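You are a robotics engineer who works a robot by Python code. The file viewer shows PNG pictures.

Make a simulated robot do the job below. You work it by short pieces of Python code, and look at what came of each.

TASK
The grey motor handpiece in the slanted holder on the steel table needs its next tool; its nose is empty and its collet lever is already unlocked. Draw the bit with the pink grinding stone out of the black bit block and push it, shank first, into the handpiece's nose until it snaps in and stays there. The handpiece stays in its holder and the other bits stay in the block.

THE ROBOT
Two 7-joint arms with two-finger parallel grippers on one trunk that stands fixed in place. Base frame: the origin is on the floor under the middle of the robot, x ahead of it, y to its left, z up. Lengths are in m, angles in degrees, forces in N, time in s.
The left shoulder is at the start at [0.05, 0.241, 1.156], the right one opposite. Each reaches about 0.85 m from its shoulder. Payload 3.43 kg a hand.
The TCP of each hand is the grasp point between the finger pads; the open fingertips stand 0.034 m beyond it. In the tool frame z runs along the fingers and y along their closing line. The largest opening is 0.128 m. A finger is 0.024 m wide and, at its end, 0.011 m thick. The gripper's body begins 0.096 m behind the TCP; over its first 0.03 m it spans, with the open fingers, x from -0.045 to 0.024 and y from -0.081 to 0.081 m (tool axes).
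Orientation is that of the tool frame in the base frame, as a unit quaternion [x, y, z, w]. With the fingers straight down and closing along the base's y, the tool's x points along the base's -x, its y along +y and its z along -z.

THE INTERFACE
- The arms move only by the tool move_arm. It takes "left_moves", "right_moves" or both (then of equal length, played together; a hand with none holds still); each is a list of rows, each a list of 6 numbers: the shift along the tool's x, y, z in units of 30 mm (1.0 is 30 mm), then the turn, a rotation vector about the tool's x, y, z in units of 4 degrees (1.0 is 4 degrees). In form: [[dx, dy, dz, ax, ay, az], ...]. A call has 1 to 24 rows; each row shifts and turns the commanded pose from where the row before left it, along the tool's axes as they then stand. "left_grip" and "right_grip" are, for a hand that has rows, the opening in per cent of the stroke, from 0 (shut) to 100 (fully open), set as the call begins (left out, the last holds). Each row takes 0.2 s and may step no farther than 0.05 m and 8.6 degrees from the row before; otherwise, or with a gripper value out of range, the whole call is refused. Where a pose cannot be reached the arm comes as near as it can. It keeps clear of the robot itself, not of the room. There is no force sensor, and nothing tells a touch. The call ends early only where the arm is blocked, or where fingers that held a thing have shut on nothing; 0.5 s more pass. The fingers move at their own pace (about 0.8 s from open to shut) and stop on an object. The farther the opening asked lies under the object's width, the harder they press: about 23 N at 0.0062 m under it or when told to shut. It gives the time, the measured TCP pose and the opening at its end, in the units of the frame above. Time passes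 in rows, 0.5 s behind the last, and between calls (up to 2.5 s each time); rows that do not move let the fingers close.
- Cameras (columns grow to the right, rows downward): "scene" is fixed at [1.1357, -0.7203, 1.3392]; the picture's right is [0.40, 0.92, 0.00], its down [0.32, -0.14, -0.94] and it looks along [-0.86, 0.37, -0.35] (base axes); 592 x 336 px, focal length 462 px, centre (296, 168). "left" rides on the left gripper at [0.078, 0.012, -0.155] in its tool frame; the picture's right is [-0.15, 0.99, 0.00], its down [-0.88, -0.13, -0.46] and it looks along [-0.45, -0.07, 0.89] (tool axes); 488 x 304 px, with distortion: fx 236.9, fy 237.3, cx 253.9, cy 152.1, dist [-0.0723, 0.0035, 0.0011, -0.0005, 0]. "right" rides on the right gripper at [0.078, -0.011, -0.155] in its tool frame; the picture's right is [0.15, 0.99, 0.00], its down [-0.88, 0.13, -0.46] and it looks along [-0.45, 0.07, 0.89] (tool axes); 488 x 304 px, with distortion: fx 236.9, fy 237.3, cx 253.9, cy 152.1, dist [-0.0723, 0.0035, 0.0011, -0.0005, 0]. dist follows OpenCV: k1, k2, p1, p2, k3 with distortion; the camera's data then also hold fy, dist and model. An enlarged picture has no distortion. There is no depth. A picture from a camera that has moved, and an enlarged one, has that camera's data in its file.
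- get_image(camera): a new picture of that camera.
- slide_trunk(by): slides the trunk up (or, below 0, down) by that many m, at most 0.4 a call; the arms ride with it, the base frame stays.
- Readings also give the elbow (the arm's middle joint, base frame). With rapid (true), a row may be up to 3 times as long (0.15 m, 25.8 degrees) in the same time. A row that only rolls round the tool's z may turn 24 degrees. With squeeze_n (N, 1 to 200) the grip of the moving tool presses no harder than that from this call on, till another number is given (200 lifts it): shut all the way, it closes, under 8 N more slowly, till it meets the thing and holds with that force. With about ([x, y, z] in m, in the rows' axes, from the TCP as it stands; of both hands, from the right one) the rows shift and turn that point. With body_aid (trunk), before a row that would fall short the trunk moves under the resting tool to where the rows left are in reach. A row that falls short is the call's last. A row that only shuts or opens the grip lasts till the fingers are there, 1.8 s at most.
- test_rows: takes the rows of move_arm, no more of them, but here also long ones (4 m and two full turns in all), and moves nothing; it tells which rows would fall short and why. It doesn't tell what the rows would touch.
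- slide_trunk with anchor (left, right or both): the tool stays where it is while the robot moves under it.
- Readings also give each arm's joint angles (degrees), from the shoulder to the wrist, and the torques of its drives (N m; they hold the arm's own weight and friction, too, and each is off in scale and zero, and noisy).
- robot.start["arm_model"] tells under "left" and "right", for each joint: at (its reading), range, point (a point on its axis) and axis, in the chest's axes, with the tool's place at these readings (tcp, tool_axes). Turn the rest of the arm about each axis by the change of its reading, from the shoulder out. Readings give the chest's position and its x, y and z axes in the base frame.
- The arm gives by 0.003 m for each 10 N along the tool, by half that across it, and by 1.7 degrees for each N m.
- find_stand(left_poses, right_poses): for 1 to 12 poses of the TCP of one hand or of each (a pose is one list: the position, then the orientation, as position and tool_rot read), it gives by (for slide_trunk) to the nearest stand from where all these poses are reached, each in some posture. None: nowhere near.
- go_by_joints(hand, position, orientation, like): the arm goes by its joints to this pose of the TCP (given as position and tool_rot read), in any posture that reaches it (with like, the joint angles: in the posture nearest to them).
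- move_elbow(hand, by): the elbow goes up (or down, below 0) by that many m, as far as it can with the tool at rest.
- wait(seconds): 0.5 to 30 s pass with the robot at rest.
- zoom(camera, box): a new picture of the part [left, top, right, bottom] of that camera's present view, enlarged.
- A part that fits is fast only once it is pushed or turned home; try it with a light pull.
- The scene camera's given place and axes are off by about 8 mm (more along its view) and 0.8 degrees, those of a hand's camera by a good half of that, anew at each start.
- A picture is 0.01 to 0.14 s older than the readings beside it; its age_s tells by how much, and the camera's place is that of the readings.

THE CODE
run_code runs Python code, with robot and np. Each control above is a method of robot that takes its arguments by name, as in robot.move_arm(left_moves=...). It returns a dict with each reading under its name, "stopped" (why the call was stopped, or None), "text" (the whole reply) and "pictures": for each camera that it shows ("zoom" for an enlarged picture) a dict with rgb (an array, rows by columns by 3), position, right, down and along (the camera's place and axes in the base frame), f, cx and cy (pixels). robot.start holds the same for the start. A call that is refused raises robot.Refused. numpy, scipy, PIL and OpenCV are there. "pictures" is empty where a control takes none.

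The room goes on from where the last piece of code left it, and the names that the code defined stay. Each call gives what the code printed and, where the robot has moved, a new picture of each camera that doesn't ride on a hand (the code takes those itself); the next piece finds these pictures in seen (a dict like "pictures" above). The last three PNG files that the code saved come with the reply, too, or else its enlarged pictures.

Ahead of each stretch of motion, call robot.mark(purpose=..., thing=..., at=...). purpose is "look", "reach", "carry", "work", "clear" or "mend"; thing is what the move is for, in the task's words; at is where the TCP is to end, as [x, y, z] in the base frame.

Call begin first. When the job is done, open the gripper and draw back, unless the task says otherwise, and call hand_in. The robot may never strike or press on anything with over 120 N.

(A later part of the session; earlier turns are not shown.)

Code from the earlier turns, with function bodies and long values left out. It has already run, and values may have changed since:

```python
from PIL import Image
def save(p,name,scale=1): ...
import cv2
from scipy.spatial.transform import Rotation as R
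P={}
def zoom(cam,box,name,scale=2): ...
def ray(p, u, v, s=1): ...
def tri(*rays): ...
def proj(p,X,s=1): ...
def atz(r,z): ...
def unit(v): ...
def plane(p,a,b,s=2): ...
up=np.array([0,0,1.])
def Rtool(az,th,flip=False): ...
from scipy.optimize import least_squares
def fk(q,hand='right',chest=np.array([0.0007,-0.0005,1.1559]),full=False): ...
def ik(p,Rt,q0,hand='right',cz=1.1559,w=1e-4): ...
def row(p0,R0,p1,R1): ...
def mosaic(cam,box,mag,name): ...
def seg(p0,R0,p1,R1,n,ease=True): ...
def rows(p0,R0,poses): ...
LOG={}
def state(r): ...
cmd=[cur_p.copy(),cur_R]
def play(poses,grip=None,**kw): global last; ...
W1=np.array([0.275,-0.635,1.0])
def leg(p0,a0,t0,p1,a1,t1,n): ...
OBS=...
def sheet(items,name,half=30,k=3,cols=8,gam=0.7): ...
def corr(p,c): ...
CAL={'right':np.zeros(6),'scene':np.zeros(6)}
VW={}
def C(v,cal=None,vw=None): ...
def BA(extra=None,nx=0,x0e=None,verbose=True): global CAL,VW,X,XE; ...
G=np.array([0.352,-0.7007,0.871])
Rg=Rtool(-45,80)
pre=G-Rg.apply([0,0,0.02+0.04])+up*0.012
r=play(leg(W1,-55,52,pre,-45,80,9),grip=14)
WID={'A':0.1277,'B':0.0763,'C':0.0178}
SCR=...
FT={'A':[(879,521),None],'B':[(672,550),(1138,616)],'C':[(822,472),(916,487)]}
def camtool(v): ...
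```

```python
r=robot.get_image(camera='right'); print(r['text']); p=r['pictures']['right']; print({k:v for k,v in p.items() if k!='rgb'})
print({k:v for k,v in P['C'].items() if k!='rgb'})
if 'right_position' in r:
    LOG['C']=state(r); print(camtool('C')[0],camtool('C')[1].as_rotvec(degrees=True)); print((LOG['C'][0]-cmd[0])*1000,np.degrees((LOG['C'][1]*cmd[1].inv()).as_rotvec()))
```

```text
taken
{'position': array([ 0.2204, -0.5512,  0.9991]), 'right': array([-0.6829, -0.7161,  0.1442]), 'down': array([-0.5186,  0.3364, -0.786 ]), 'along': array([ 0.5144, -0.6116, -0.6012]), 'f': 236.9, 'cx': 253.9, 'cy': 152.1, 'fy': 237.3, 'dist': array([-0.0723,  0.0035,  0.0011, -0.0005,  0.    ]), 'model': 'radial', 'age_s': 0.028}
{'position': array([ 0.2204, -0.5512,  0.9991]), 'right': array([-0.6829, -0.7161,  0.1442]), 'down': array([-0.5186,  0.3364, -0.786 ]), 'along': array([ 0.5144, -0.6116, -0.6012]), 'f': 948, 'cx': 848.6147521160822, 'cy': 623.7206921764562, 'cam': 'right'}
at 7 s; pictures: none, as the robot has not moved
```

```python
OBS['pink']['C']=(860.7,490);OBS['green']['C']=(1104.3,527.3);OBS['bigpin']['C']=(1379.7,453.3);OBS['smallpin']['C']=(1287,535.5);OBS['washer']['C']=(1152,520.3);OBS['sc1']['C']=(1569.7,491.5);OBS['sc2']['C']=(1644,554.6);OBS['bolt']['C']=(1602,466.7);OBS['ehole']=dict(C=(1287.7,655.6),S=(499.7,332.6))
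OBS['grey']=dict(A=(682,541),B=(1292.5,598.7),S=(415.3,256),C=(1437.3,604.5))
SCR['C']=[(152.7,860),(512.4,899),(1320,988),(1627,1021)]
FT['B']=[(672.5,550),(1138,615.5)];FT['C']=[(822,471.5),(915.5,485.7)]
a_,t_=np.radians(8.33),np.radians(27.08)
rt=np.array([np.sin(a_),np.cos(a_),0]); al=np.array([-np.sin(t_)*np.cos(a_),np.sin(t_)*np.sin(a_),np.cos(t_)]); Mn=R.from_matrix(np.c_[rt,np.cross(al,rt),al]); Mp=np.array([0.078,-0.0114,-0.1555])
print(Mn.as_rotvec(degrees=True))
def toolfromcam(p):
    Rr=R.from_matrix(np.c_[p['right'],p['down'],p['along']])*Mn.inv(); return p['position']-Rr.apply(Mp),Rr
T0={}
def addview(v,pic=None):
    a=toolfromcam(P[pic or v]); b=LOG[v]
    print(v,'cam-read',(a[0]-b[0])*1000,(a[1]*b[1].inv()).as_rotvec(degrees=True))
    T0[v]=((a[0]+b[0])/2,R.concatenate([a[1],b[1]]).mean())
for v in 'ABC': addview(v)
def TP(v,vw=None):
    vw=VW if vw is None else vw; c=vw.get(v,np.zeros(6)); return T0[v][0]+c[:3],R.from_rotvec(c[3:])*T0[v][1]
def C(v,cal=None,vw=None):
    cal=cal or CAL; p=dict(P[v])
    if p['cam']=='right':
        t,Rr=TP(v[0],vw); M=(Rr*Mn).as_matrix(); p.update(position=t+Rr.apply(Mp),right=M[:,0],down=M[:,1],along=M[:,2])
    return corr(p,cal[p['cam']])
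def key(v): return v[1] if v[0]=='S' else v[0]
def t2w(v,x,vw=None): t,Rr=TP(key(v),vw); return t+Rr.apply(x)
def w2t(v,x,vw=None): t,Rr=TP(key(v),vw); return Rr.inv().apply(x-t)
def extra(cal,vw,X,xe):
    o=[]; xs,zs,y1,y2,xf,dy,zf=xe[:7]
    for v in SCR:
        c=C(v,cal,vw)
        for y,uv in zip([-y2,-y1,y1,y2],SCR[v]):
            if uv: o+=list((proj(c,t2w(v,[xs,y,zs],vw))-uv)/(0.6 if v[0]=='S' else 2.5))
    for v in FT:
        c=C(v,cal,vw)
        for sg,uv in zip([-1,1],FT[v]):
            if uv: o+=list((proj(c,t2w(v,[xf,sg*(WID[v]/2+dy),zf],vw))-uv)/1.5)
    o+=[(xf-0.012)/0.001,(zf-0.034)/0.001,dy/0.002]
    return o
xe0=[0.024,-0.105,0.03,0.055,0.012,0,0.034]
s=BA(extra,x0e=xe0); print(XE); print(np.round(extra(CAL,VW,X,XE),1))
print(w2t('C',X['pink']),w2t('C',X['white']))
```

```text
[-22.3012 -19.2737  80.0344]
A cam-read [-0.3199  0.6711  0.3236] [-0.1013 -0.032   0.0337]
B cam-read [-0.1308  0.657  -0.3049] [0.0206 0.0126 0.1774]
C cam-read [-0.9979  0.1907  0.7659] [-0.1452  0.0409 -0.1186]
right [-2.392   4.0836  3.0651] [ 0.0145  0.0028 -0.0615] sd [0.1887 0.799  0.9228] [0.1291 0.0552 0.0809]
scene [ 4.8175 -1.7897  2.9597] [-0.1985  0.2291  1.0839] sd [1.9725 2.5076 2.5875] [0.1702 0.1248 0.0869]
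A [ 0.1077  0.1453 -0.0783] [ 0.0344 -0.0001  0.0566]
B [-0.014  -0.0161  0.3283] [ 0.0142  0.0021 -0.0004]
C [-0.0938 -0.1374 -0.2277] [ 0.0071 -0.0316 -0.0204]
pink [ 0.3522 -0.7004  0.8833] [0.5 0.4 0.8] {'A': [0.0, 0.1], 'B': [-0.1, 0.3], 'S': [-0.4, -0.1], 'C': [-0.1, -0.1]}
white [ 0.3309 -0.7215  0.8781] [0.5 0.5 0.8] {'A': [0.4, -0.1], 'B': [0.3, -0.4], 'S': [0.2, 0.1]}
green [ 0.3099 -0.743   0.8823] [0.5 0.5 0.8] {'A': [-0.2, -0.3], 'B': [-0.2, -0.1], 'S': [0.4, 0.2], 'C': [0.3, -0.1]}
bigpin [ 0.2858 -0.8544  0.8855] [0.5 0.7 0.8] {'A': [0.9, 0.1], 'B': [-0.0, -0.9], 'S': [-0.1, 0.1], 'C': [0.5, 0.5]}
smallpin [ 0.29   -0.818   0.8663] [0.5 0.6 0.8] {'B': [0.1, 0.1], 'S': [0.3, 0.4], 'C': [0.3, -0.4]}
washer [ 0.3321 -0.8238  0.8466] [0.5 0.6 0.8] {'B': [0.2, -0.2], 'S': [-0.0, -0.1], 'C': [-0.3, 0.3]}
sc1 [ 0.2433 -0.9253  0.8739] [0.6 0.9 1. ] {'A': [-0.1, 0.1], 'B': [0.1, 0.2], 'C': [-0.1, -0.1]}
sc2 [ 0.2164 -0.8986  0.8737] [0.6 0.7 0.9] {'A': [-0.1, 0.3], 'B': [0.4, -0.2], 'S': [0.2, -0.0], 'C': [-0.2, 0.4]}
sc3 [ 0.2026 -0.9662  0.874 ] [0.6 1.2 1.2] {'A': [-0.2, 0.2], 'B': [0.0, 0.2]}
sc4 [ 0.1756 -0.939   0.8747] [0.6 1.1 1.2] {'A': [-0.2, 0.2], 'B': [0.0, 0.2]}
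bolt [ 0.2463 -1.0617  0.8456] [0.7 1.4 1.2] {'A': [0.0, -0.4], 'B': [-0.3, 0.0], 'C': [0.0, -0.3]}
bk1 [ 0.3827 -0.7035  0.8513] [0.6 0.5 0.9] {'A': [-0.7, -0.0], 'B': [0.3, -0.2], 'S': [0.7, 0.1]}
bk4 [ 0.2497 -0.8377  0.8508] [0.5 0.6 0.9] {'A': [-0.0, -0.1], 'B': [-0.4, 0.2], 'S': [-0.3, -0.3]}
pl [ 0.3628 -0.8304  0.8434] [0.6 0.7 0.8] {'B': [-1.0, 0.8], 'S': [-0.9, -0.5]}
hole [ 0.384  -0.4527  0.7967] [0.8 0.7 1.2] {'A': [-0.2, -0.1], 'S': [0.1, -0.1]}
bolt2 [ 0.3654 -0.561   0.8386] [0.7 0.5 1. ] {'A': [0.1, 0.0], 'S': [-0.1, 0.0]}
nose [ 0.4738 -0.6897  0.9569] [0.8 0.6 0.8] {'B': [0.1, -0.0], 'S': [0.1, 0.0]}
ehole [ 0.2677 -0.7853  0.8516] [0.5 0.6 0.9] {'C': [-0.0, 0.0], 'S': [-0.0, -0.0]}
grey [ 0.2464 -0.8064  0.8736] [0.5 0.6 0.9] {'A': [0.5, 0.0], 'B': [0.4, -0.2], 'S': [0.0, 0.2], 'C': [-0.0, -0.0]}
[ 0.0229 -0.1049  0.0292  0.0532  0.0114  0.0008  0.0336]
[ 0.  -0.   0.2  0.2  0.2 -0.1 -0.1  0.2 -0.2 -0.1  0.2 -0.2 -0.6  0.3
  0.7 -0.5  1.4 -0.1 -1.3  0.2 -0.4  1.2  0.1 -0.6 -0.  -0.8 -0.3 -0.2
 -0.2  0.2 -0.3  0.5 -0.7 -0.1 -0.6 -0.4  0.4]
[-0.0002  0.0005  0.0601] [-0.0053  0.0304  0.061 ]
at 7 s; pictures: none, as the robot has not moved
```

```python
def crop(v,box,name,k=2,gam=1.0,marks=()):
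    im=P[v]['rgb']; M=np.array([[k,0,-k*box[0]],[0,k,-k*box[1]]],float)
    im=cv2.warpAffine(im,M,(int((box[2]-box[0])*k),int((box[3]-box[1])*k)),flags=cv2.INTER_CUBIC); im=(255*(im/255.)**gam).astype(np.uint8)
    for m in marks:
        m=(np.atleast_2d(m)-box[:2])*k
        if len(m)==1: cv2.drawMarker(im,tuple(int(round(x)) for x in m[0]),(0,255,255),cv2.MARKER_CROSS,9,1)
        else: cv2.polylines(im,[(m*16).round().astype(np.int32)],False,(0,255,0),1,cv2.LINE_AA,4)
    if name: Image.fromarray(im).save(name)
    return im
def circ(v,c,ax,r):
    u=unit(np.cross(ax,[0.3,0.9,0.1]));w=np.cross(ax,u); cam=C(v)
    return np.array([proj(cam,c+r*(u*np.cos(t)+w*np.sin(t))) for t in np.linspace(0,2*np.pi,49)])
for uv in [(843,598),(849,565),(857,515)]: print(tri((X['pink'],up),ray(C('C'),*uv)))
def pl(v,a,b): return unit(np.cross(ray(C(v),*a)[1],ray(C(v),*b)[1]))
N=np.array([pl('B',(366,111),(392,526)),pl('S',(841,295),(1228,316)),pl('C',(497,170),(317,795))])
v=np.linalg.svd(N)[2][-1]; v*=np.sign(v[2]); print(v,np.degrees(np.arctan2(v[1],v[0])),np.degrees(np.arcsin(v[2])),N@v)
ax=v.copy(); nose=X['nose']
def hp(v): return [np.array([proj(C(v),nose+ax*s) for s in (0.01,-0.2)])]+[circ(v,nose+ax*s,ax,r) for s,r in [(0,0.0048),(-0.015,0.012),(-0.06,0.0115),(-0.12,0.0165),(-0.16,0.0165)]]
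crop('S',[780,150,1280,420],'a.png',2.5,0.8,hp('S'));crop('B',[200,60,600,860],'b.png',1.3,0.8,hp('B'));crop('C',[230,0,720,820],'c.png',1.3,0.8,hp('C'))
```

```text
(array([ 0.3521, -0.7005,  0.8514]), [0.00015, 0.00015])
(array([ 0.352 , -0.7005,  0.8617]), [0.00018, 0.00018])
(array([ 0.3521, -0.7005,  0.8764]), [9e-05, 9e-05])
[ 0.5962 -0.5938  0.5403] -44.883541237287716 32.703728414257284 [ 0.0027 -0.0005 -0.0028]
at 7 s; pictures: a.png, b.png, c.png
```

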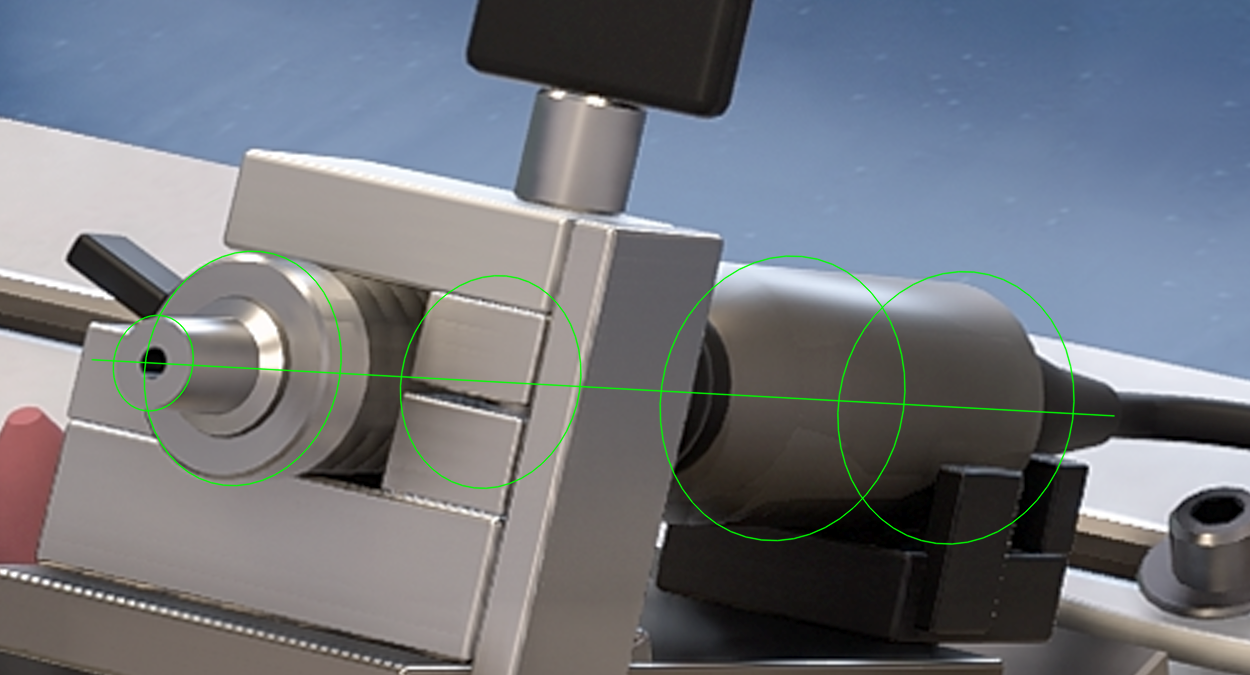

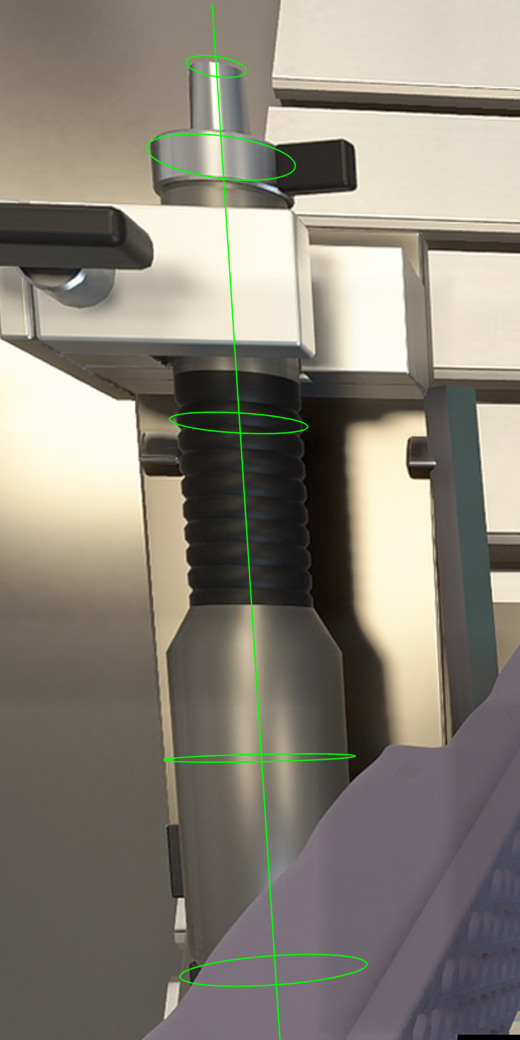

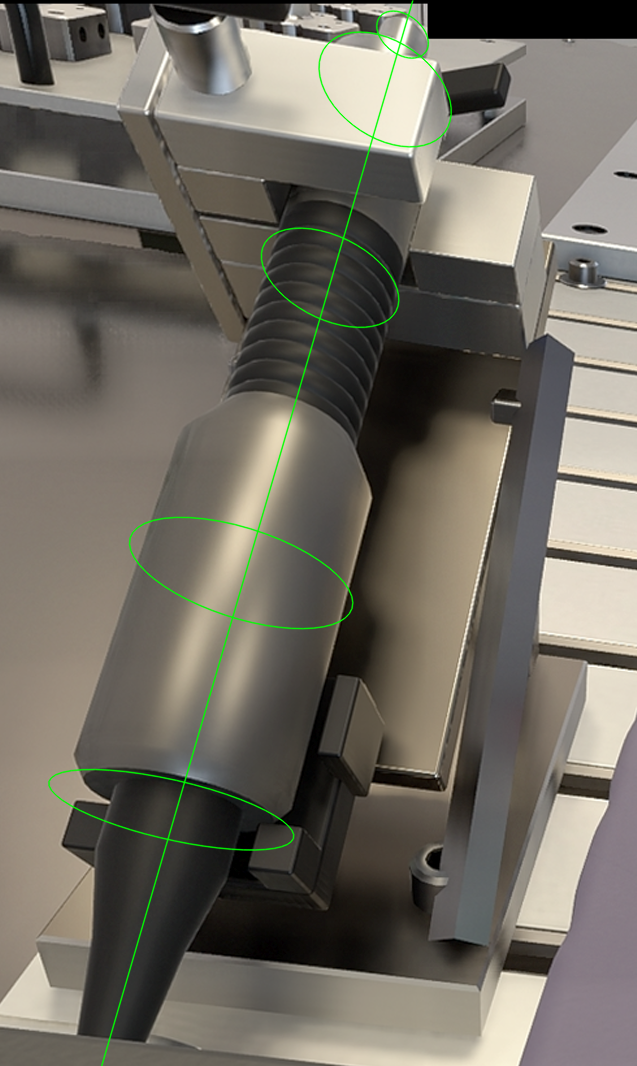

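```python
G=np.array([0.3521,-0.7005,0.8705])
off=TP('C')[0]-cmd[0]; print(off*1000,(TP('C')[1]*cmd[1].inv()).as_rotvec(degrees=True))
tg=G-Rg.apply([0,0,0.02])-off
robot.mark(purpose='reach',thing='bit with the pink grinding stone',at=[float(x) for x in tg])
r=play(seg(cmd[0],cmd[1],tg,Rg,5)); LOG['D']=state(r); WID['D']=r['right_gripper_width']
mosaic('right',[150,80,440,200],4,'D'); save(P['D'],'D.png')
addview('D'); print(w2t('D',X['pink']),proj(C('D'),X['pink']))
```

```text
[0.5891 0.6762 0.7364] [ 0.1703  0.1687 -0.0914]
stopped None t 8.0 pos [ 0.3388 -0.6862  0.8739] err mm [1.2164 1.0489 0.6635] rot err [ 0.0722 -0.0221  0.0923] w 0.0178
[133.7, 69.0, 146.4, 108.3, -25.7, -79.9, -8.9] [7.01, -13.47, 1.08, -0.57, -0.35, -1.44, 0.01] [0.1337, -0.5334, 1.2136] [0.0009, -0.0002, 1.1553]
D 6 (520, 1215, 3)
D cam-read [-0.8578  0.3658  0.2162] [-0.0761  0.0054 -0.0032]
[0.0126 0.0004 0.018 ] [449.112  188.6904]
at 8 s; pictures: scene, D.png
```

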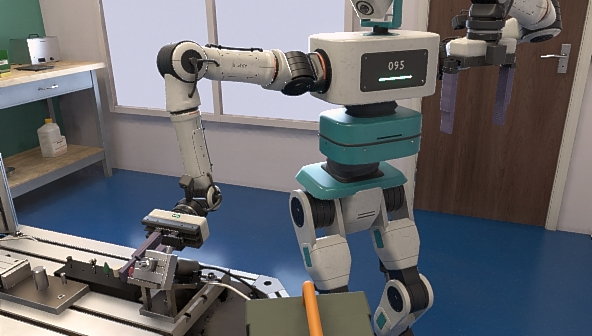

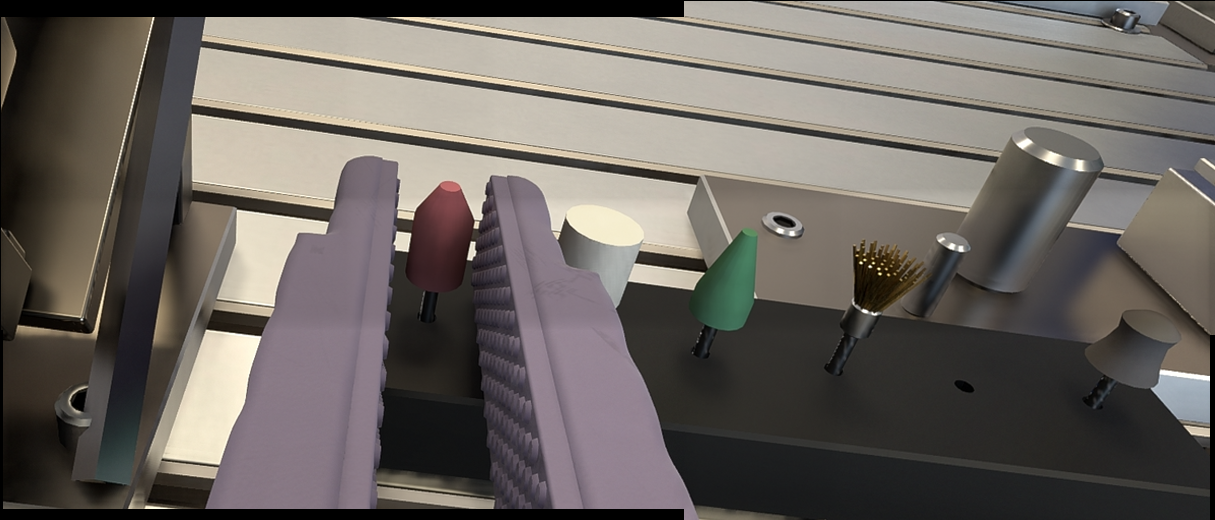

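```python
for k,uv in dict(pink=(451,186),white=(604.5,226),green=(749.5,232),bigpin=(1059,144),smallpin=(953,241),washer=(783.5,222),ehole=(964,386),grey=(1150,327)).items(): OBS[k]['D']=uv
sheet([(k,'D',o['D']) for k,o in OBS.items() if 'D' in o],'sheet.png')
s=BA(extra,x0e=xe0); print(w2t('D',X['pink']),w2t('D',X['white'])); print((TP('D')[0]-cmd[0])*1000,(TP('D')[1]*cmd[1].inv()).as_rotvec(degrees=True))
```

```text
right [-2.4617  4.2255  2.2271] [ 0.0394  0.0407 -0.1026] sd [0.1875 0.7717 0.8858] [0.1259 0.0543 0.0805]
scene [ 5.5238 -3.8045  2.8799] [-0.2761  0.1925  1.071 ] sd [1.91   2.4226 2.3755] [0.1667 0.1237 0.0832]
A [ 0.1027  0.1331 -0.0385] [ 0.0257 -0.0107  0.0372]
B [-0.0536 -0.1748  0.3075] [ 0.0444 -0.0129 -0.0054]
C [ 0.0492 -0.4115 -0.1212] [ 0.0303 -0.0451  0.0173]
D [-0.0982  0.4639 -0.1248] [-0.0994  0.0368 -0.0407]
pink [ 0.3519 -0.7003  0.8838] [0.5 0.4 0.8] {'A': [0.2, 0.1], 'B': [-0.1, 0.5], 'S': [-0.3, 0.2], 'C': [-0.0, -0.2], 'D': [0.1, -0.1]}
white [ 0.3304 -0.7216  0.8794] [0.5 0.5 0.8] {'A': [-0.2, -0.0], 'B': [1.9, -1.3], 'S': [-0.6, -2.4], 'D': [-5.2, 1.5]}
green [ 0.3098 -0.7429  0.8829] [0.4 0.5 0.8] {'A': [-0.0, -0.2], 'B': [-0.4, -0.1], 'S': [0.5, 0.5], 'C': [0.0, -0.3], 'D': [0.6, 0.1]}
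bigpin [ 0.2856 -0.8544  0.8861] [0.5 0.6 0.8] {'A': [1.0, 0.2], 'B': [-0.1, -0.9], 'S': [-0.1, 0.2], 'C': [0.5, 0.3], 'D': [0.2, 0.1]}
smallpin [ 0.2897 -0.818   0.8668] [0.5 0.6 0.8] {'B': [0.0, 0.4], 'S': [0.3, 0.7], 'C': [0.3, -0.1], 'D': [0.1, -0.5]}
washer [ 0.3319 -0.8238  0.8471] [0.5 0.6 0.8] {'B': [0.2, -0.0], 'S': [0.1, 0.1], 'C': [-0.3, 0.3], 'D': [0.2, -0.3]}
sc1 [ 0.2431 -0.9253  0.8746] [0.6 0.9 0.9] {'A': [-0.1, 0.1], 'B': [0.1, 0.2], 'C': [-0.1, -0.1]}
sc2 [ 0.2162 -0.8987  0.8744] [0.6 0.7 0.8] {'A': [-0.2, 0.2], 'B': [0.3, -0.3], 'S': [0.1, -0.1], 'C': [-0.2, 0.4]}
sc3 [ 0.2024 -0.9662  0.8748] [0.6 1.1 1.2] {'A': [-0.1, 0.2], 'B': [0.0, 0.2]}
sc4 [ 0.1754 -0.9391  0.8754] [0.6 1.  1.2] {'A': [-0.1, 0.2], 'B': [0.0, 0.2]}
bolt [ 0.2462 -1.0616  0.8464] [0.7 1.3 1.1] {'A': [-0.0, -0.4], 'B': [-0.4, 0.0], 'C': [0.1, -0.3]}
bk1 [ 0.3825 -0.7034  0.8519] [0.5 0.5 0.8] {'A': [-0.7, 0.0], 'B': [0.3, -0.2], 'S': [0.7, 0.1]}
bk4 [ 0.2495 -0.8378  0.8514] [0.5 0.6 0.8] {'A': [-0.0, -0.2], 'B': [-0.4, 0.2], 'S': [-0.3, -0.3]}
pl [ 0.3626 -0.8304  0.8441] [0.6 0.6 0.8] {'B': [-1.0, 0.7], 'S': [-0.9, -0.5]}
hole [ 0.3837 -0.4524  0.7972] [0.8 0.6 1.2] {'A': [-0.1, -0.1], 'S': [0.1, -0.0]}
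bolt2 [ 0.3651 -0.5608  0.8391] [0.7 0.5 1. ] {'A': [0.2, 0.1], 'S': [-0.1, 0.0]}
nose [ 0.4735 -0.6895  0.9577] [0.8 0.6 0.7] {'B': [0.1, -0.1], 'S': [0.2, 0.0]}
ehole [ 0.2674 -0.7853  0.8522] [0.5 0.5 0.8] {'C': [0.2, -0.1], 'S': [-0.1, -0.2], 'D': [-0.3, 0.2]}
grey [ 0.2462 -0.8065  0.8741] [0.5 0.5 0.8] {'A': [0.6, -0.0], 'B': [0.2, -0.1], 'S': [-0.0, 0.5], 'C': [-0.4, 0.1], 'D': [0.5, -0.3]}
[0.0133 0.0008 0.018 ] [0.0089 0.0311 0.0186]
[0.6892 1.6957 0.6468] [-0.0653  0.0176  0.05  ]
at 8 s; pictures: sheet.png
```

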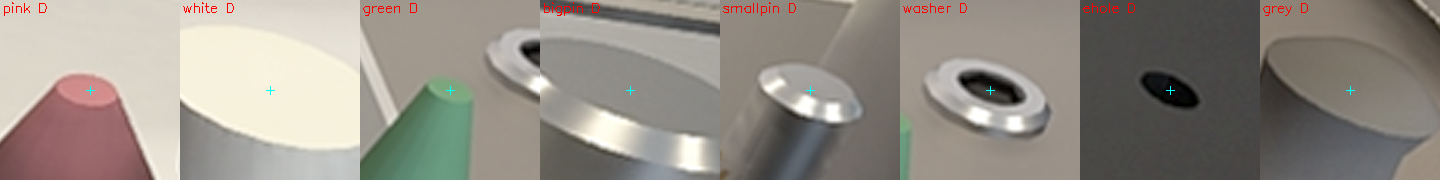

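```python
OBS['white'].pop('D'); OBS['pink']['D']=(450,186); OBS['green']['D']=(749,232)
s=BA(extra,x0e=xe0,verbose=False); pt=w2t('D',X['pink']); print(pt, proj(C('D'),X['white']))
robot.mark(purpose='reach',thing='bit with the pink grinding stone',at=[float(x) for x in cmd[0]])
p1=cmd[0]+Rg.apply([0,pt[1],0])
r=play([(cmd[0].copy(),Rg),(cmd[0].copy(),Rg),(p1,Rg),(p1,Rg)],grip=0); LOG['E']=state(r); WID['E']=r['right_gripper_width']
mosaic('right',[150,80,440,200],4,'E'); save(P['E'],'E.png')
addview('E'); print(w2t('E',X['pink']),proj(C('E'),X['pink']),proj(C('E'),X['white']),proj(C('E'),X['green']))
```

```text
right [-2.4266  4.2887  2.5493] [ 0.0464  0.0184 -0.0756] sd [0.1873 0.7717 0.8747] [0.1257 0.0541 0.08  ]
scene [ 5.4295 -2.7031  2.5113] [-0.2348  0.2059  1.0879] sd [1.9041 2.4028 2.3736] [0.1661 0.1231 0.0825]
A [ 0.1121  0.1681 -0.0492] [ 0.0325 -0.01    0.0542]
B [-0.0005 -0.101   0.3257] [ 0.0313 -0.003   0.0014]
C [ 0.0477 -0.3076 -0.1476] [ 0.0184 -0.0421 -0.0019]
D [-0.1638  0.2142 -0.0993] [-0.0446  0.0096 -0.0205]
[0.013  0.0005 0.0181] [595.1915 230.7665]
stopped None t 9.5 pos [ 0.3365 -0.6874  0.8734] err mm [-0.7199  0.2126  0.1635] rot err [-0.0371 -0.0566 -0.0093] w 0.0108
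[136.2, 70.2, 144.9, 108.3, -26.7, -79.3, -10.0] [5.19, -13.56, 1.11, -0.67, 0.11, -1.47, -0.03] [0.1284, -0.5372, 1.2121] [0.001, -0.0001, 1.1552]
E 6 (520, 1215, 3)
E cam-read [ 0.5777 -0.2658  1.0952] [-0.0116  0.0428  0.0665]
[ 0.0129 -0.0017  0.0179] [438.0824 185.4364] [584.1217 229.9709] [738.2434 231.4851]
at 10 s; pictures: scene, E.png
```

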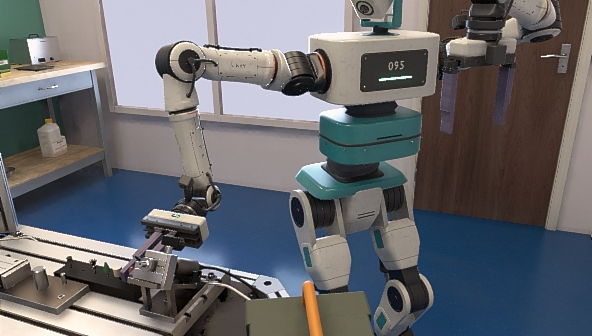

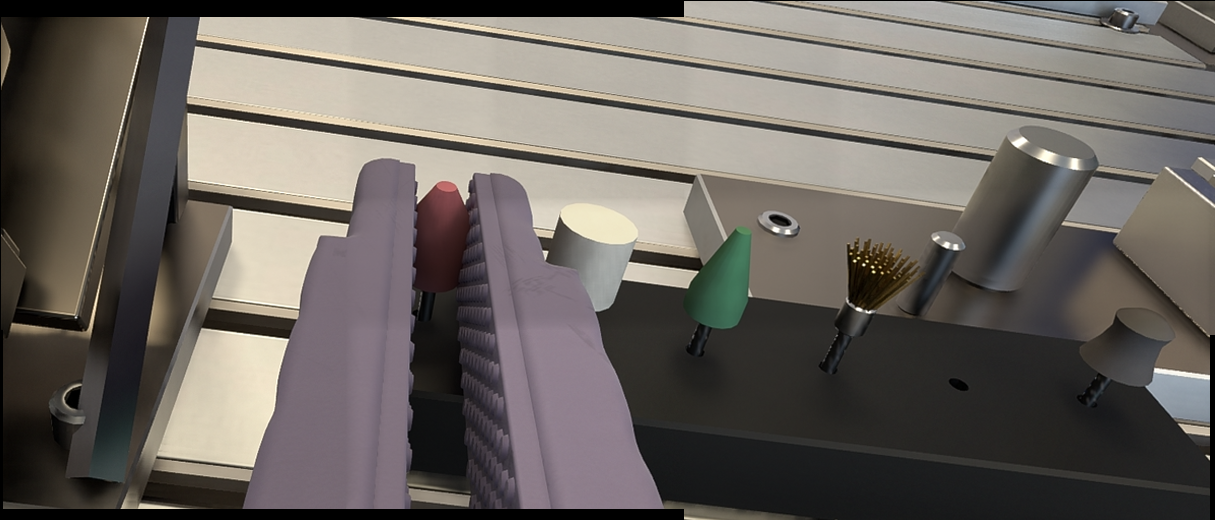

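```python
p0=cmd[0].copy()
robot.mark(purpose='carry',thing='bit with the pink grinding stone',at=[float(x) for x in p0+up*0.09])
r=play([(p0+up*h,Rg) for h in [0.003,0.008,0.015,0.024,0.036,0.052,0.068,0.082,0.09]]); LOG['F']=state(r); WID['F']=r['right_gripper_width']
mosaic('right',[130,40,420,200],5,'F'); save(P['F'],'F.png'); addview('F')
mosaic('scene',[105,150,215,290],6,'SF'); save(P['SF'],'SF.png')
```

```text
stopped None t 11.8 pos [ 0.3379 -0.6862  0.9651] err mm [0.6801 1.4126 1.8635] rot err [-0.0089  0.0115  0.0243] w 0.0108
[148.4, 51.1, 129.1, 119.5, -21.8, -77.1, 0.4] [7.25, -14.76, 0.81, -1.35, 0.16, -1.65, -0.03] [0.1574, -0.4964, 1.3047] [0.0009, -0.0003, 1.1558]
F 12 (851, 1527, 3)
F cam-read [-0.9178 -0.6896 -0.6792] [ 0.0182 -0.0466  0.0147]
SF 6 (841, 660, 3)
at 12 s; pictures: scene, F.png, SF.png
```

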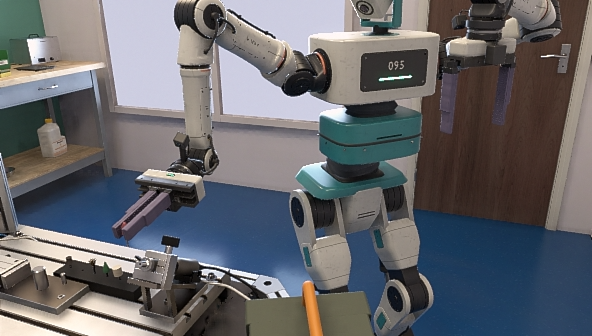

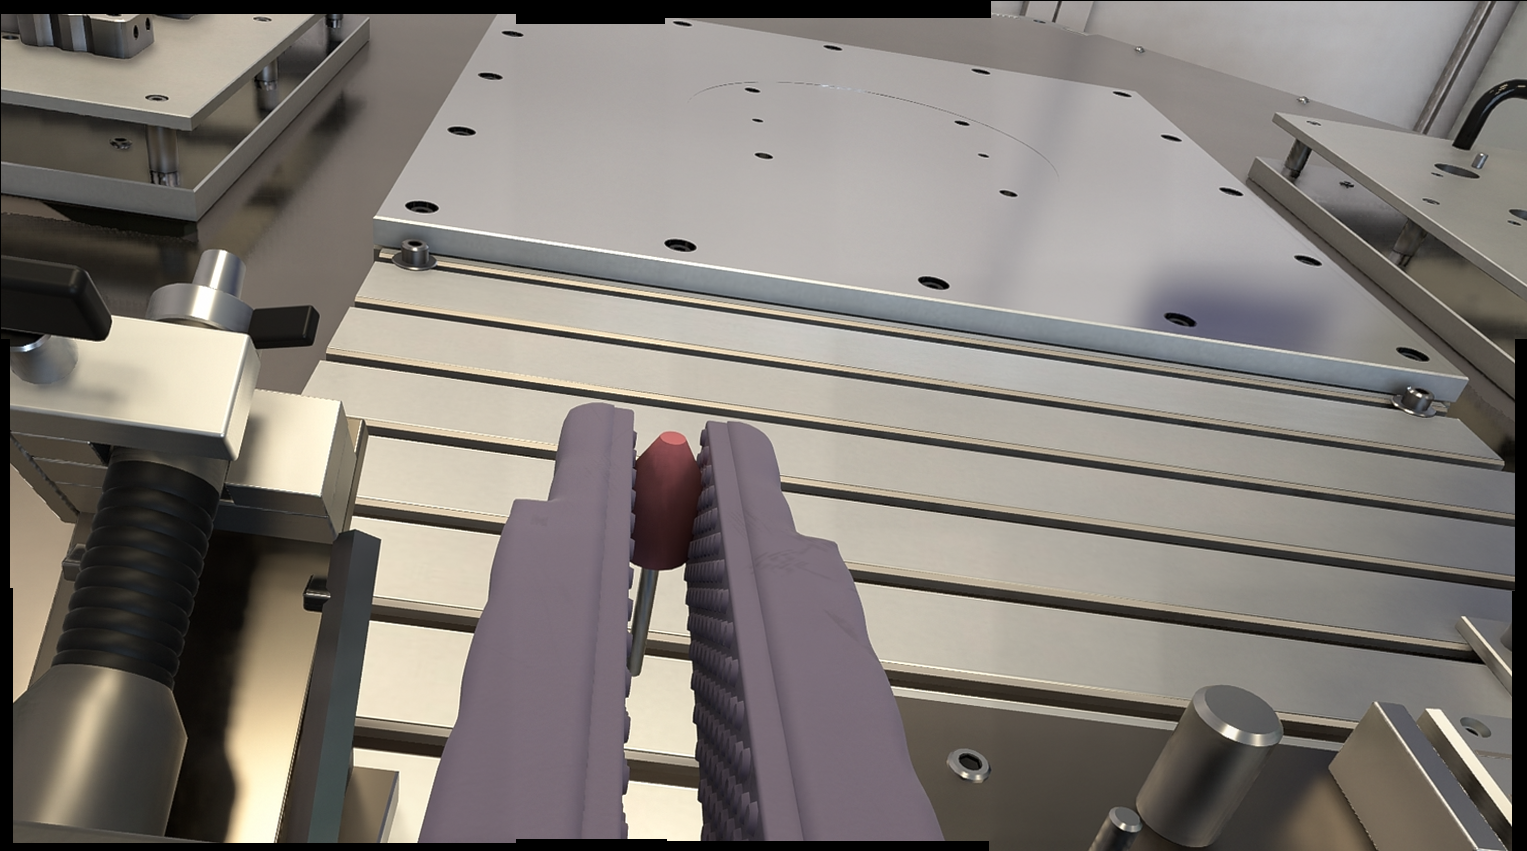

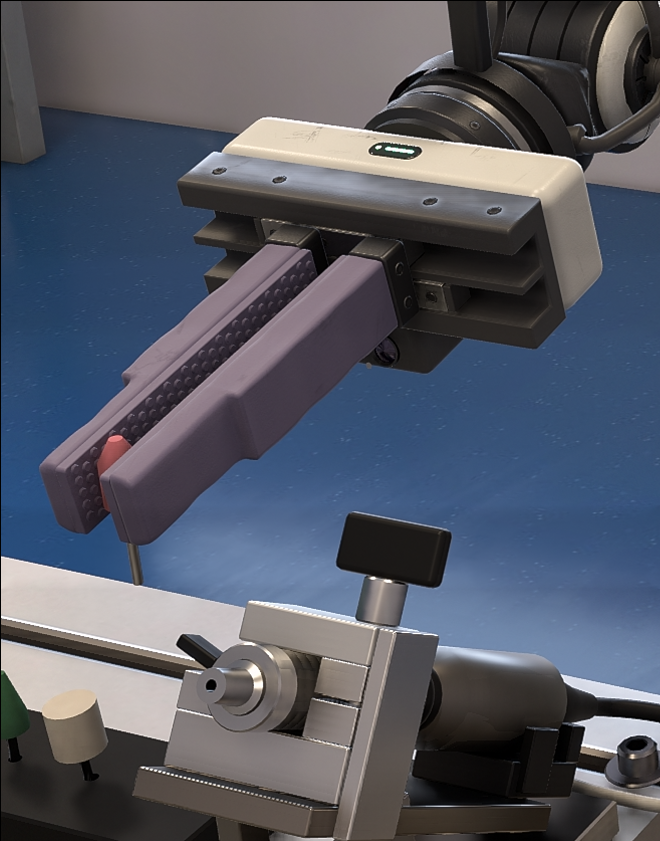

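```python
mosaic('scene',[45,245,145,301],6,'SF2')
o=np.array([P['SF2']['cx']-P['S']['cx'],P['SF2']['cy']-P['S']['cy']]); b=np.array([300,220,850,480.])
a1=crop('S',b,None,2.2,0.6); a2=crop('SF2',b+np.r_[o,o],None,2.2,0.6)
Image.fromarray(np.vstack([a1[:570,:1205],a2[:570,:1205]])).save('a.png')
crop('F',[590,400,750,700],'b.png',3.5,0.8)
crop('SF',[70,420,190,600],'c.png',5,0.8)
```

```text
SF2 2 (337, 600, 3)
at 12 s; pictures: a.png, b.png, c.png
```

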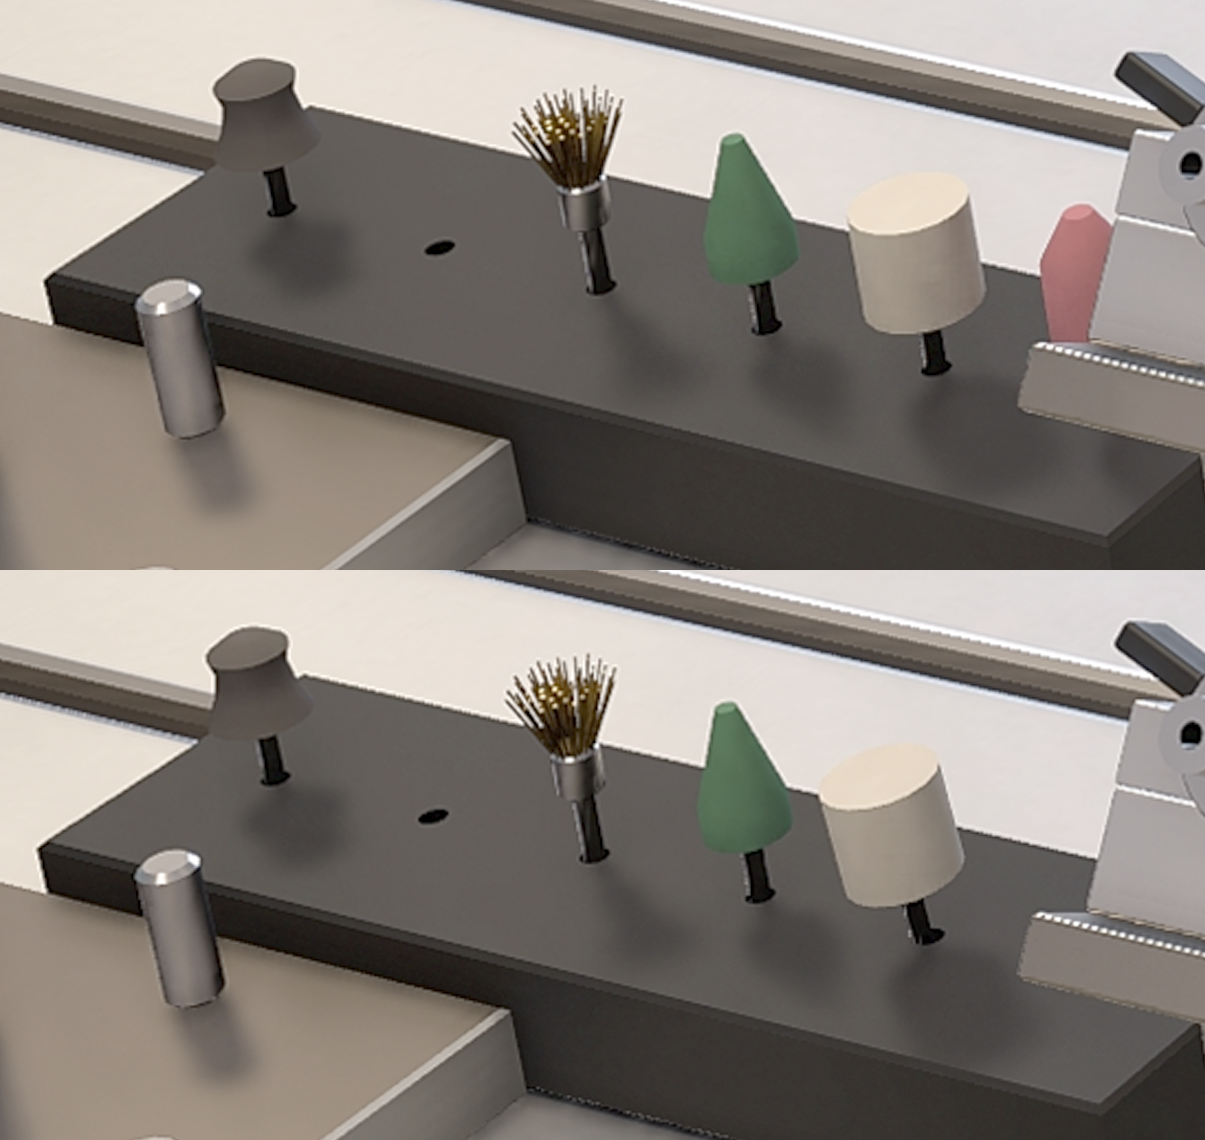

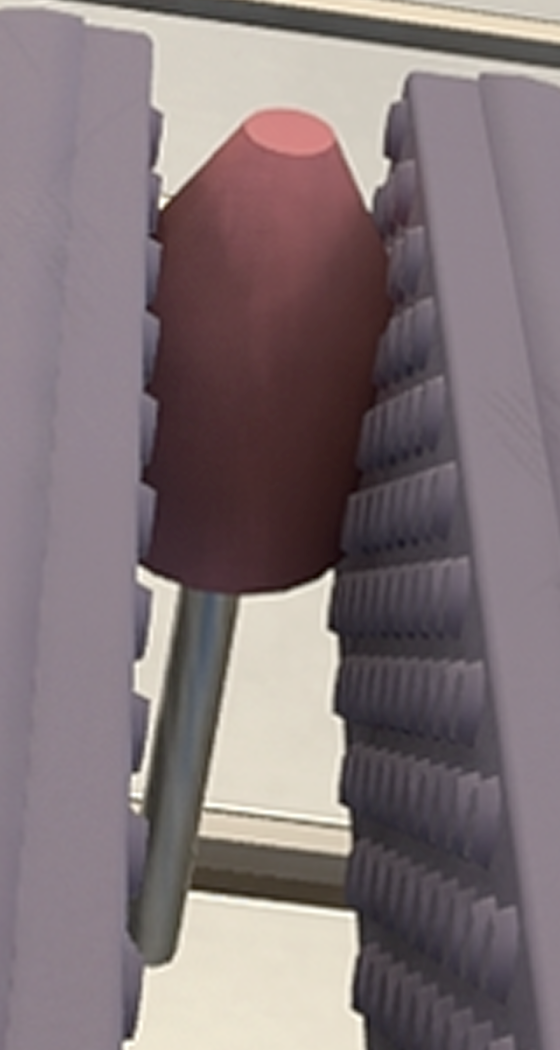

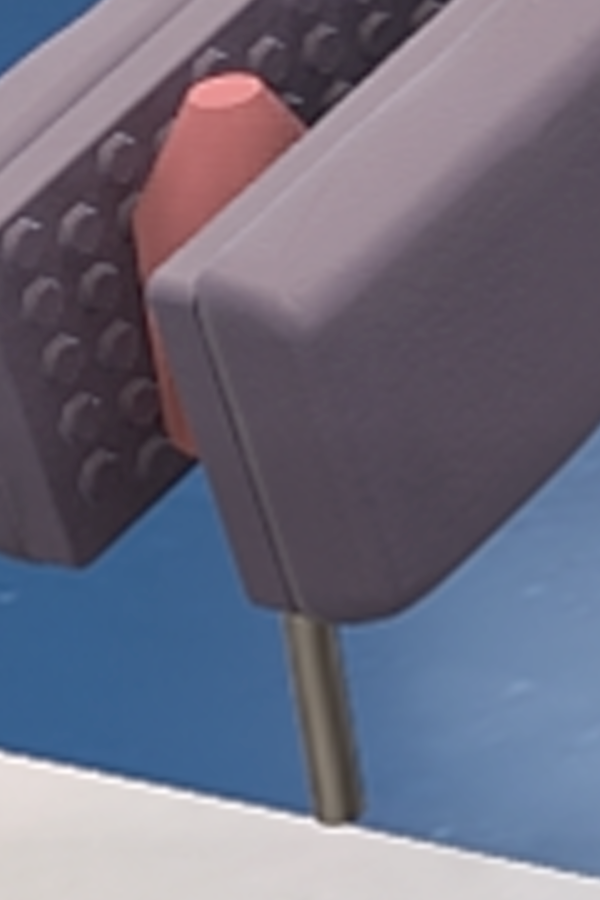

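```python
for k,uv in dict(washer=(969.5,763),smallpin=(1124,819),bigpin=(1238,711),sc1=(1475,727)).items(): OBS[k]['F']=uv
for i,(a,b) in enumerate([((683,177),(421,206)),((894,209),(680,245)),((1100,242),(933,283)),((1300,274),(1180,319)),((1489,304),(1412,354)),((713,134),(461,131)),((958,162),(763,155)),((1156,194),(1008,193))]):
    OBS[f'h{i}']=dict(C=a,F=b)
def darkc(v,uv,hw=22,hh=11):
    u,w=int(uv[0]),int(uv[1]); g=P[v]['rgb'][w-hh:w+hh+1,u-hw:u+hw+1].astype(float).mean(2); g=cv2.resize(g,None,fx=4,fy=4,interpolation=cv2.INTER_CUBIC)
    m=(g<0.7*np.median(g)).astype(np.uint8); n,lab,st,ce=cv2.connectedComponentsWithStats(m)
    i=1+np.argmin(np.linalg.norm(ce[1:]-[4*hw,4*hh],axis=1)+1e3*(st[1:,4]<200)); h=cv2.convexHull(np.argwhere(lab==i)[:,::-1].astype(np.int32)); M=cv2.moments(h)
    return (u-hw+(M['m10']/M['m00']+0.5)/4-0.5,w-hh+(M['m01']/M['m00']+0.5)/4-0.5)
for i in range(8):
    for v in 'CF': OBS[f'h{i}'][v]=darkc(v,OBS[f'h{i}'][v])
SCR['SF']=[(494,210.3),(430.5,201.3),(279,179.5),(219,171)]
FT['F']=[(633.5,409.5),(706.5,420.7)]
s=BA(extra,x0e=xe0); print(XE,np.round(extra(CAL,VW,X,XE),1))
top=tri(ray(C('F'),672.6,437.7),ray(C('SF'),115,438)); tip=tri(ray(C('F'),634,672.9),ray(C('SF'),138.2,583.6)); print(top,tip)
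btop,btip=w2t('F',top[0]),w2t('F',tip[0]); print(btop,btip,np.linalg.norm(btop-btip),unit(btop-btip))
ax=unit(ax);nose=X['nose']
crop('F',[0,200,400,850],'a.png',1.6,0.8,hp('F'))
sheet([(k,'F',o['F']) for k,o in OBS.items() if 'F' in o]+[('scr','SF',uv) for uv in SCR['SF']],'sheet.png')
```

```text
right [-2.4129  4.4181  2.4273] [ 0.0709  0.0155 -0.0498] sd [0.1742 0.7115 0.7616] [0.1161 0.0506 0.0738]
scene [ 4.4884 -2.3847  1.8199] [-0.2061  0.2656  1.0879] sd [1.7584 2.1134 2.1787] [0.145  0.1138 0.0741]
A [ 0.0999  0.1511 -0.0265] [ 0.0302 -0.016   0.047 ]
B [-0.0786 -0.2302  0.3806] [ 0.0507  0.0099 -0.0074]
C [-0.0184 -0.4091 -0.0922] [ 0.0174 -0.0285 -0.017 ]
D [-0.2325  0.1236 -0.0471] [-0.0382  0.016  -0.0251]
F [ 0.2288  0.3124 -0.1666] [-0.0215 -0.0468  0.011 ]
pink [ 0.352  -0.7005  0.8836] [0.4 0.4 0.7] {'A': [-0.0, 0.2], 'B': [0.0, 0.2], 'S': [-0.5, -0.2], 'C': [0.0, -0.2], 'D': [-0.3, 0.2]}
white [ 0.3308 -0.7217  0.8783] [0.4 0.4 0.8] {'A': [0.4, -0.1], 'B': [0.3, -0.4], 'S': [0.3, 0.1]}
green [ 0.3098 -0.7431  0.8826] [0.4 0.4 0.7] {'A': [-0.2, -0.2], 'B': [-0.3, -0.3], 'S': [0.4, 0.2], 'C': [0.1, -0.3], 'D': [0.2, 0.3]}
bigpin [ 0.2855 -0.8546  0.8858] [0.4 0.6 0.7] {'A': [1.0, 0.1], 'B': [-0.2, -0.8], 'S': [0.0, 0.2], 'C': [0.2, 0.6], 'D': [0.1, 0.1], 'F': [0.4, -0.3]}
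smallpin [ 0.2897 -0.8181  0.8665] [0.4 0.6 0.7] {'B': [-0.0, 0.5], 'S': [0.5, 0.6], 'C': [0.0, 0.1], 'D': [-0.2, -0.3], 'F': [0.7, -0.6]}
washer [ 0.3319 -0.824   0.8468] [0.5 0.6 0.7] {'B': [0.3, -0.1], 'S': [-0.1, -0.2], 'C': [-0.3, 0.5], 'D': [0.0, -0.2], 'F': [-0.2, -0.1]}
sc1 [ 0.2429 -0.9254  0.8745] [0.5 0.8 0.8] {'A': [-0.2, 0.2], 'B': [0.4, -0.1], 'C': [0.2, -0.6], 'F': [-0.6, 0.9]}
sc2 [ 0.216  -0.8989  0.874 ] [0.5 0.7 0.8] {'A': [-0.1, 0.2], 'B': [0.4, -0.2], 'S': [0.1, -0.1], 'C': [-0.3, 0.4]}
sc3 [ 0.2022 -0.9664  0.8744] [0.6 1.1 1.1] {'A': [-0.1, 0.2], 'B': [0.0, 0.2]}
sc4 [ 0.1752 -0.9392  0.875 ] [0.6 1.  1.1] {'A': [-0.1, 0.1], 'B': [0.0, 0.1]}
bolt [ 0.246  -1.0619  0.846 ] [0.7 1.3 1.1] {'A': [-0.0, -0.3], 'B': [-0.3, 0.0], 'C': [0.0, -0.3]}
bk1 [ 0.3826 -0.7036  0.8515] [0.5 0.5 0.8] {'A': [-0.7, 0.1], 'B': [0.3, -0.1], 'S': [0.7, 0.1]}
bk4 [ 0.2494 -0.8379  0.8511] [0.5 0.6 0.8] {'A': [-0.0, -0.1], 'B': [-0.4, 0.2], 'S': [-0.3, -0.3]}
pl [ 0.3626 -0.8306  0.8437] [0.6 0.6 0.7] {'B': [-1.1, 0.8], 'S': [-0.9, -0.5]}
hole [ 0.384  -0.4525  0.7968] [0.7 0.6 1.1] {'A': [-0.1, -0.0], 'S': [0.0, -0.0]}
bolt2 [ 0.3653 -0.5609  0.8388] [0.6 0.5 0.9] {'A': [0.2, 0.1], 'S': [-0.1, 0.0]}
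nose [ 0.4738 -0.6899  0.9573] [0.7 0.5 0.7] {'B': [0.2, -0.1], 'S': [0.2, 0.1]}
ehole [ 0.2674 -0.7855  0.8519] [0.4 0.5 0.8] {'C': [0.2, -0.2], 'S': [-0.2, -0.3], 'D': [-0.4, 0.3]}
grey [ 0.2462 -0.8066  0.8738] [0.4 0.5 0.8] {'A': [0.6, -0.1], 'B': [0.2, -0.1], 'S': [-0.0, 0.5], 'C': [-0.5, 0.1], 'D': [0.6, -0.3]}
h0 [ 0.7432 -0.9325  0.8426] [6.7 4.9 2.6] {'C': [-0.2, -0.0], 'F': [0.2, 0.0]}
h1 [ 0.6489 -1.0274  0.8428] [5.  5.6 2.5] {'C': [-0.1, -0.0], 'F': [0.1, 0.0]}
h2 [ 0.5536 -1.1229  0.8431] [3.7 6.3 2.3] {'C': [0.1, 0.0], 'F': [-0.1, -0.0]}
h3 [ 0.4584 -1.2192  0.8432] [2.6 7.2 2.3] {'C': [0.4, 0.1], 'F': [-0.3, -0.1]}
h4 [ 0.3658 -1.3117  0.8435] [1.7 8.2 2.4] {'C': [0.2, 0.0], 'F': [-0.2, -0.0]}
h5 [ 0.8408 -1.0295  0.8421] [9.8 7.6 3.3] {'C': [-0.2, -0.0], 'F': [0.1, 0.0]}
h6 [ 0.7413 -1.1965  0.8418] [8.  9.9 3.2] {'C': [0.0, 0.0], 'F': [-0.0, -0.0]}
h7 [ 0.6262 -1.3122  0.8421] [ 5.8 11.   3.1] {'C': [0.1, 0.0], 'F': [-0.1, -0.0]}
[ 0.0229 -0.1055  0.0293  0.0533  0.0115  0.0008  0.0331] [ 0.1  0.1  0.   0.2  0.3 -0.1 -0.1  0.1  0.  -0.1  0.6 -0.1 -0.5  0.4
  0.8 -0.3  1.6 -0.1 -1.   0.3 -0.4  1.2  0.2 -0.5 -0.2  0.1 -0.8 -0.2
 -0.1 -0.1 -0.1 -0.3  0.2 -0.7 -0.2 -0.2 -0.5  0.1 -0.3  0.5 -0.8 -0.2
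 -0.4  0.3  0.3 -0.2 -0.5 -0.9  0.4]
(array([ 0.352 , -0.7006,  0.9741]), [7e-05, 7e-05]) (array([ 0.3517, -0.7009,  0.9258]), [0.00015, 0.00015])
[ 0.0128 -0.      0.0184] [-0.0347  0.0005  0.0267] 0.04826784485712897 [ 0.985  -0.0109 -0.1721]
at 12 s; pictures: a.png, sheet.png
```

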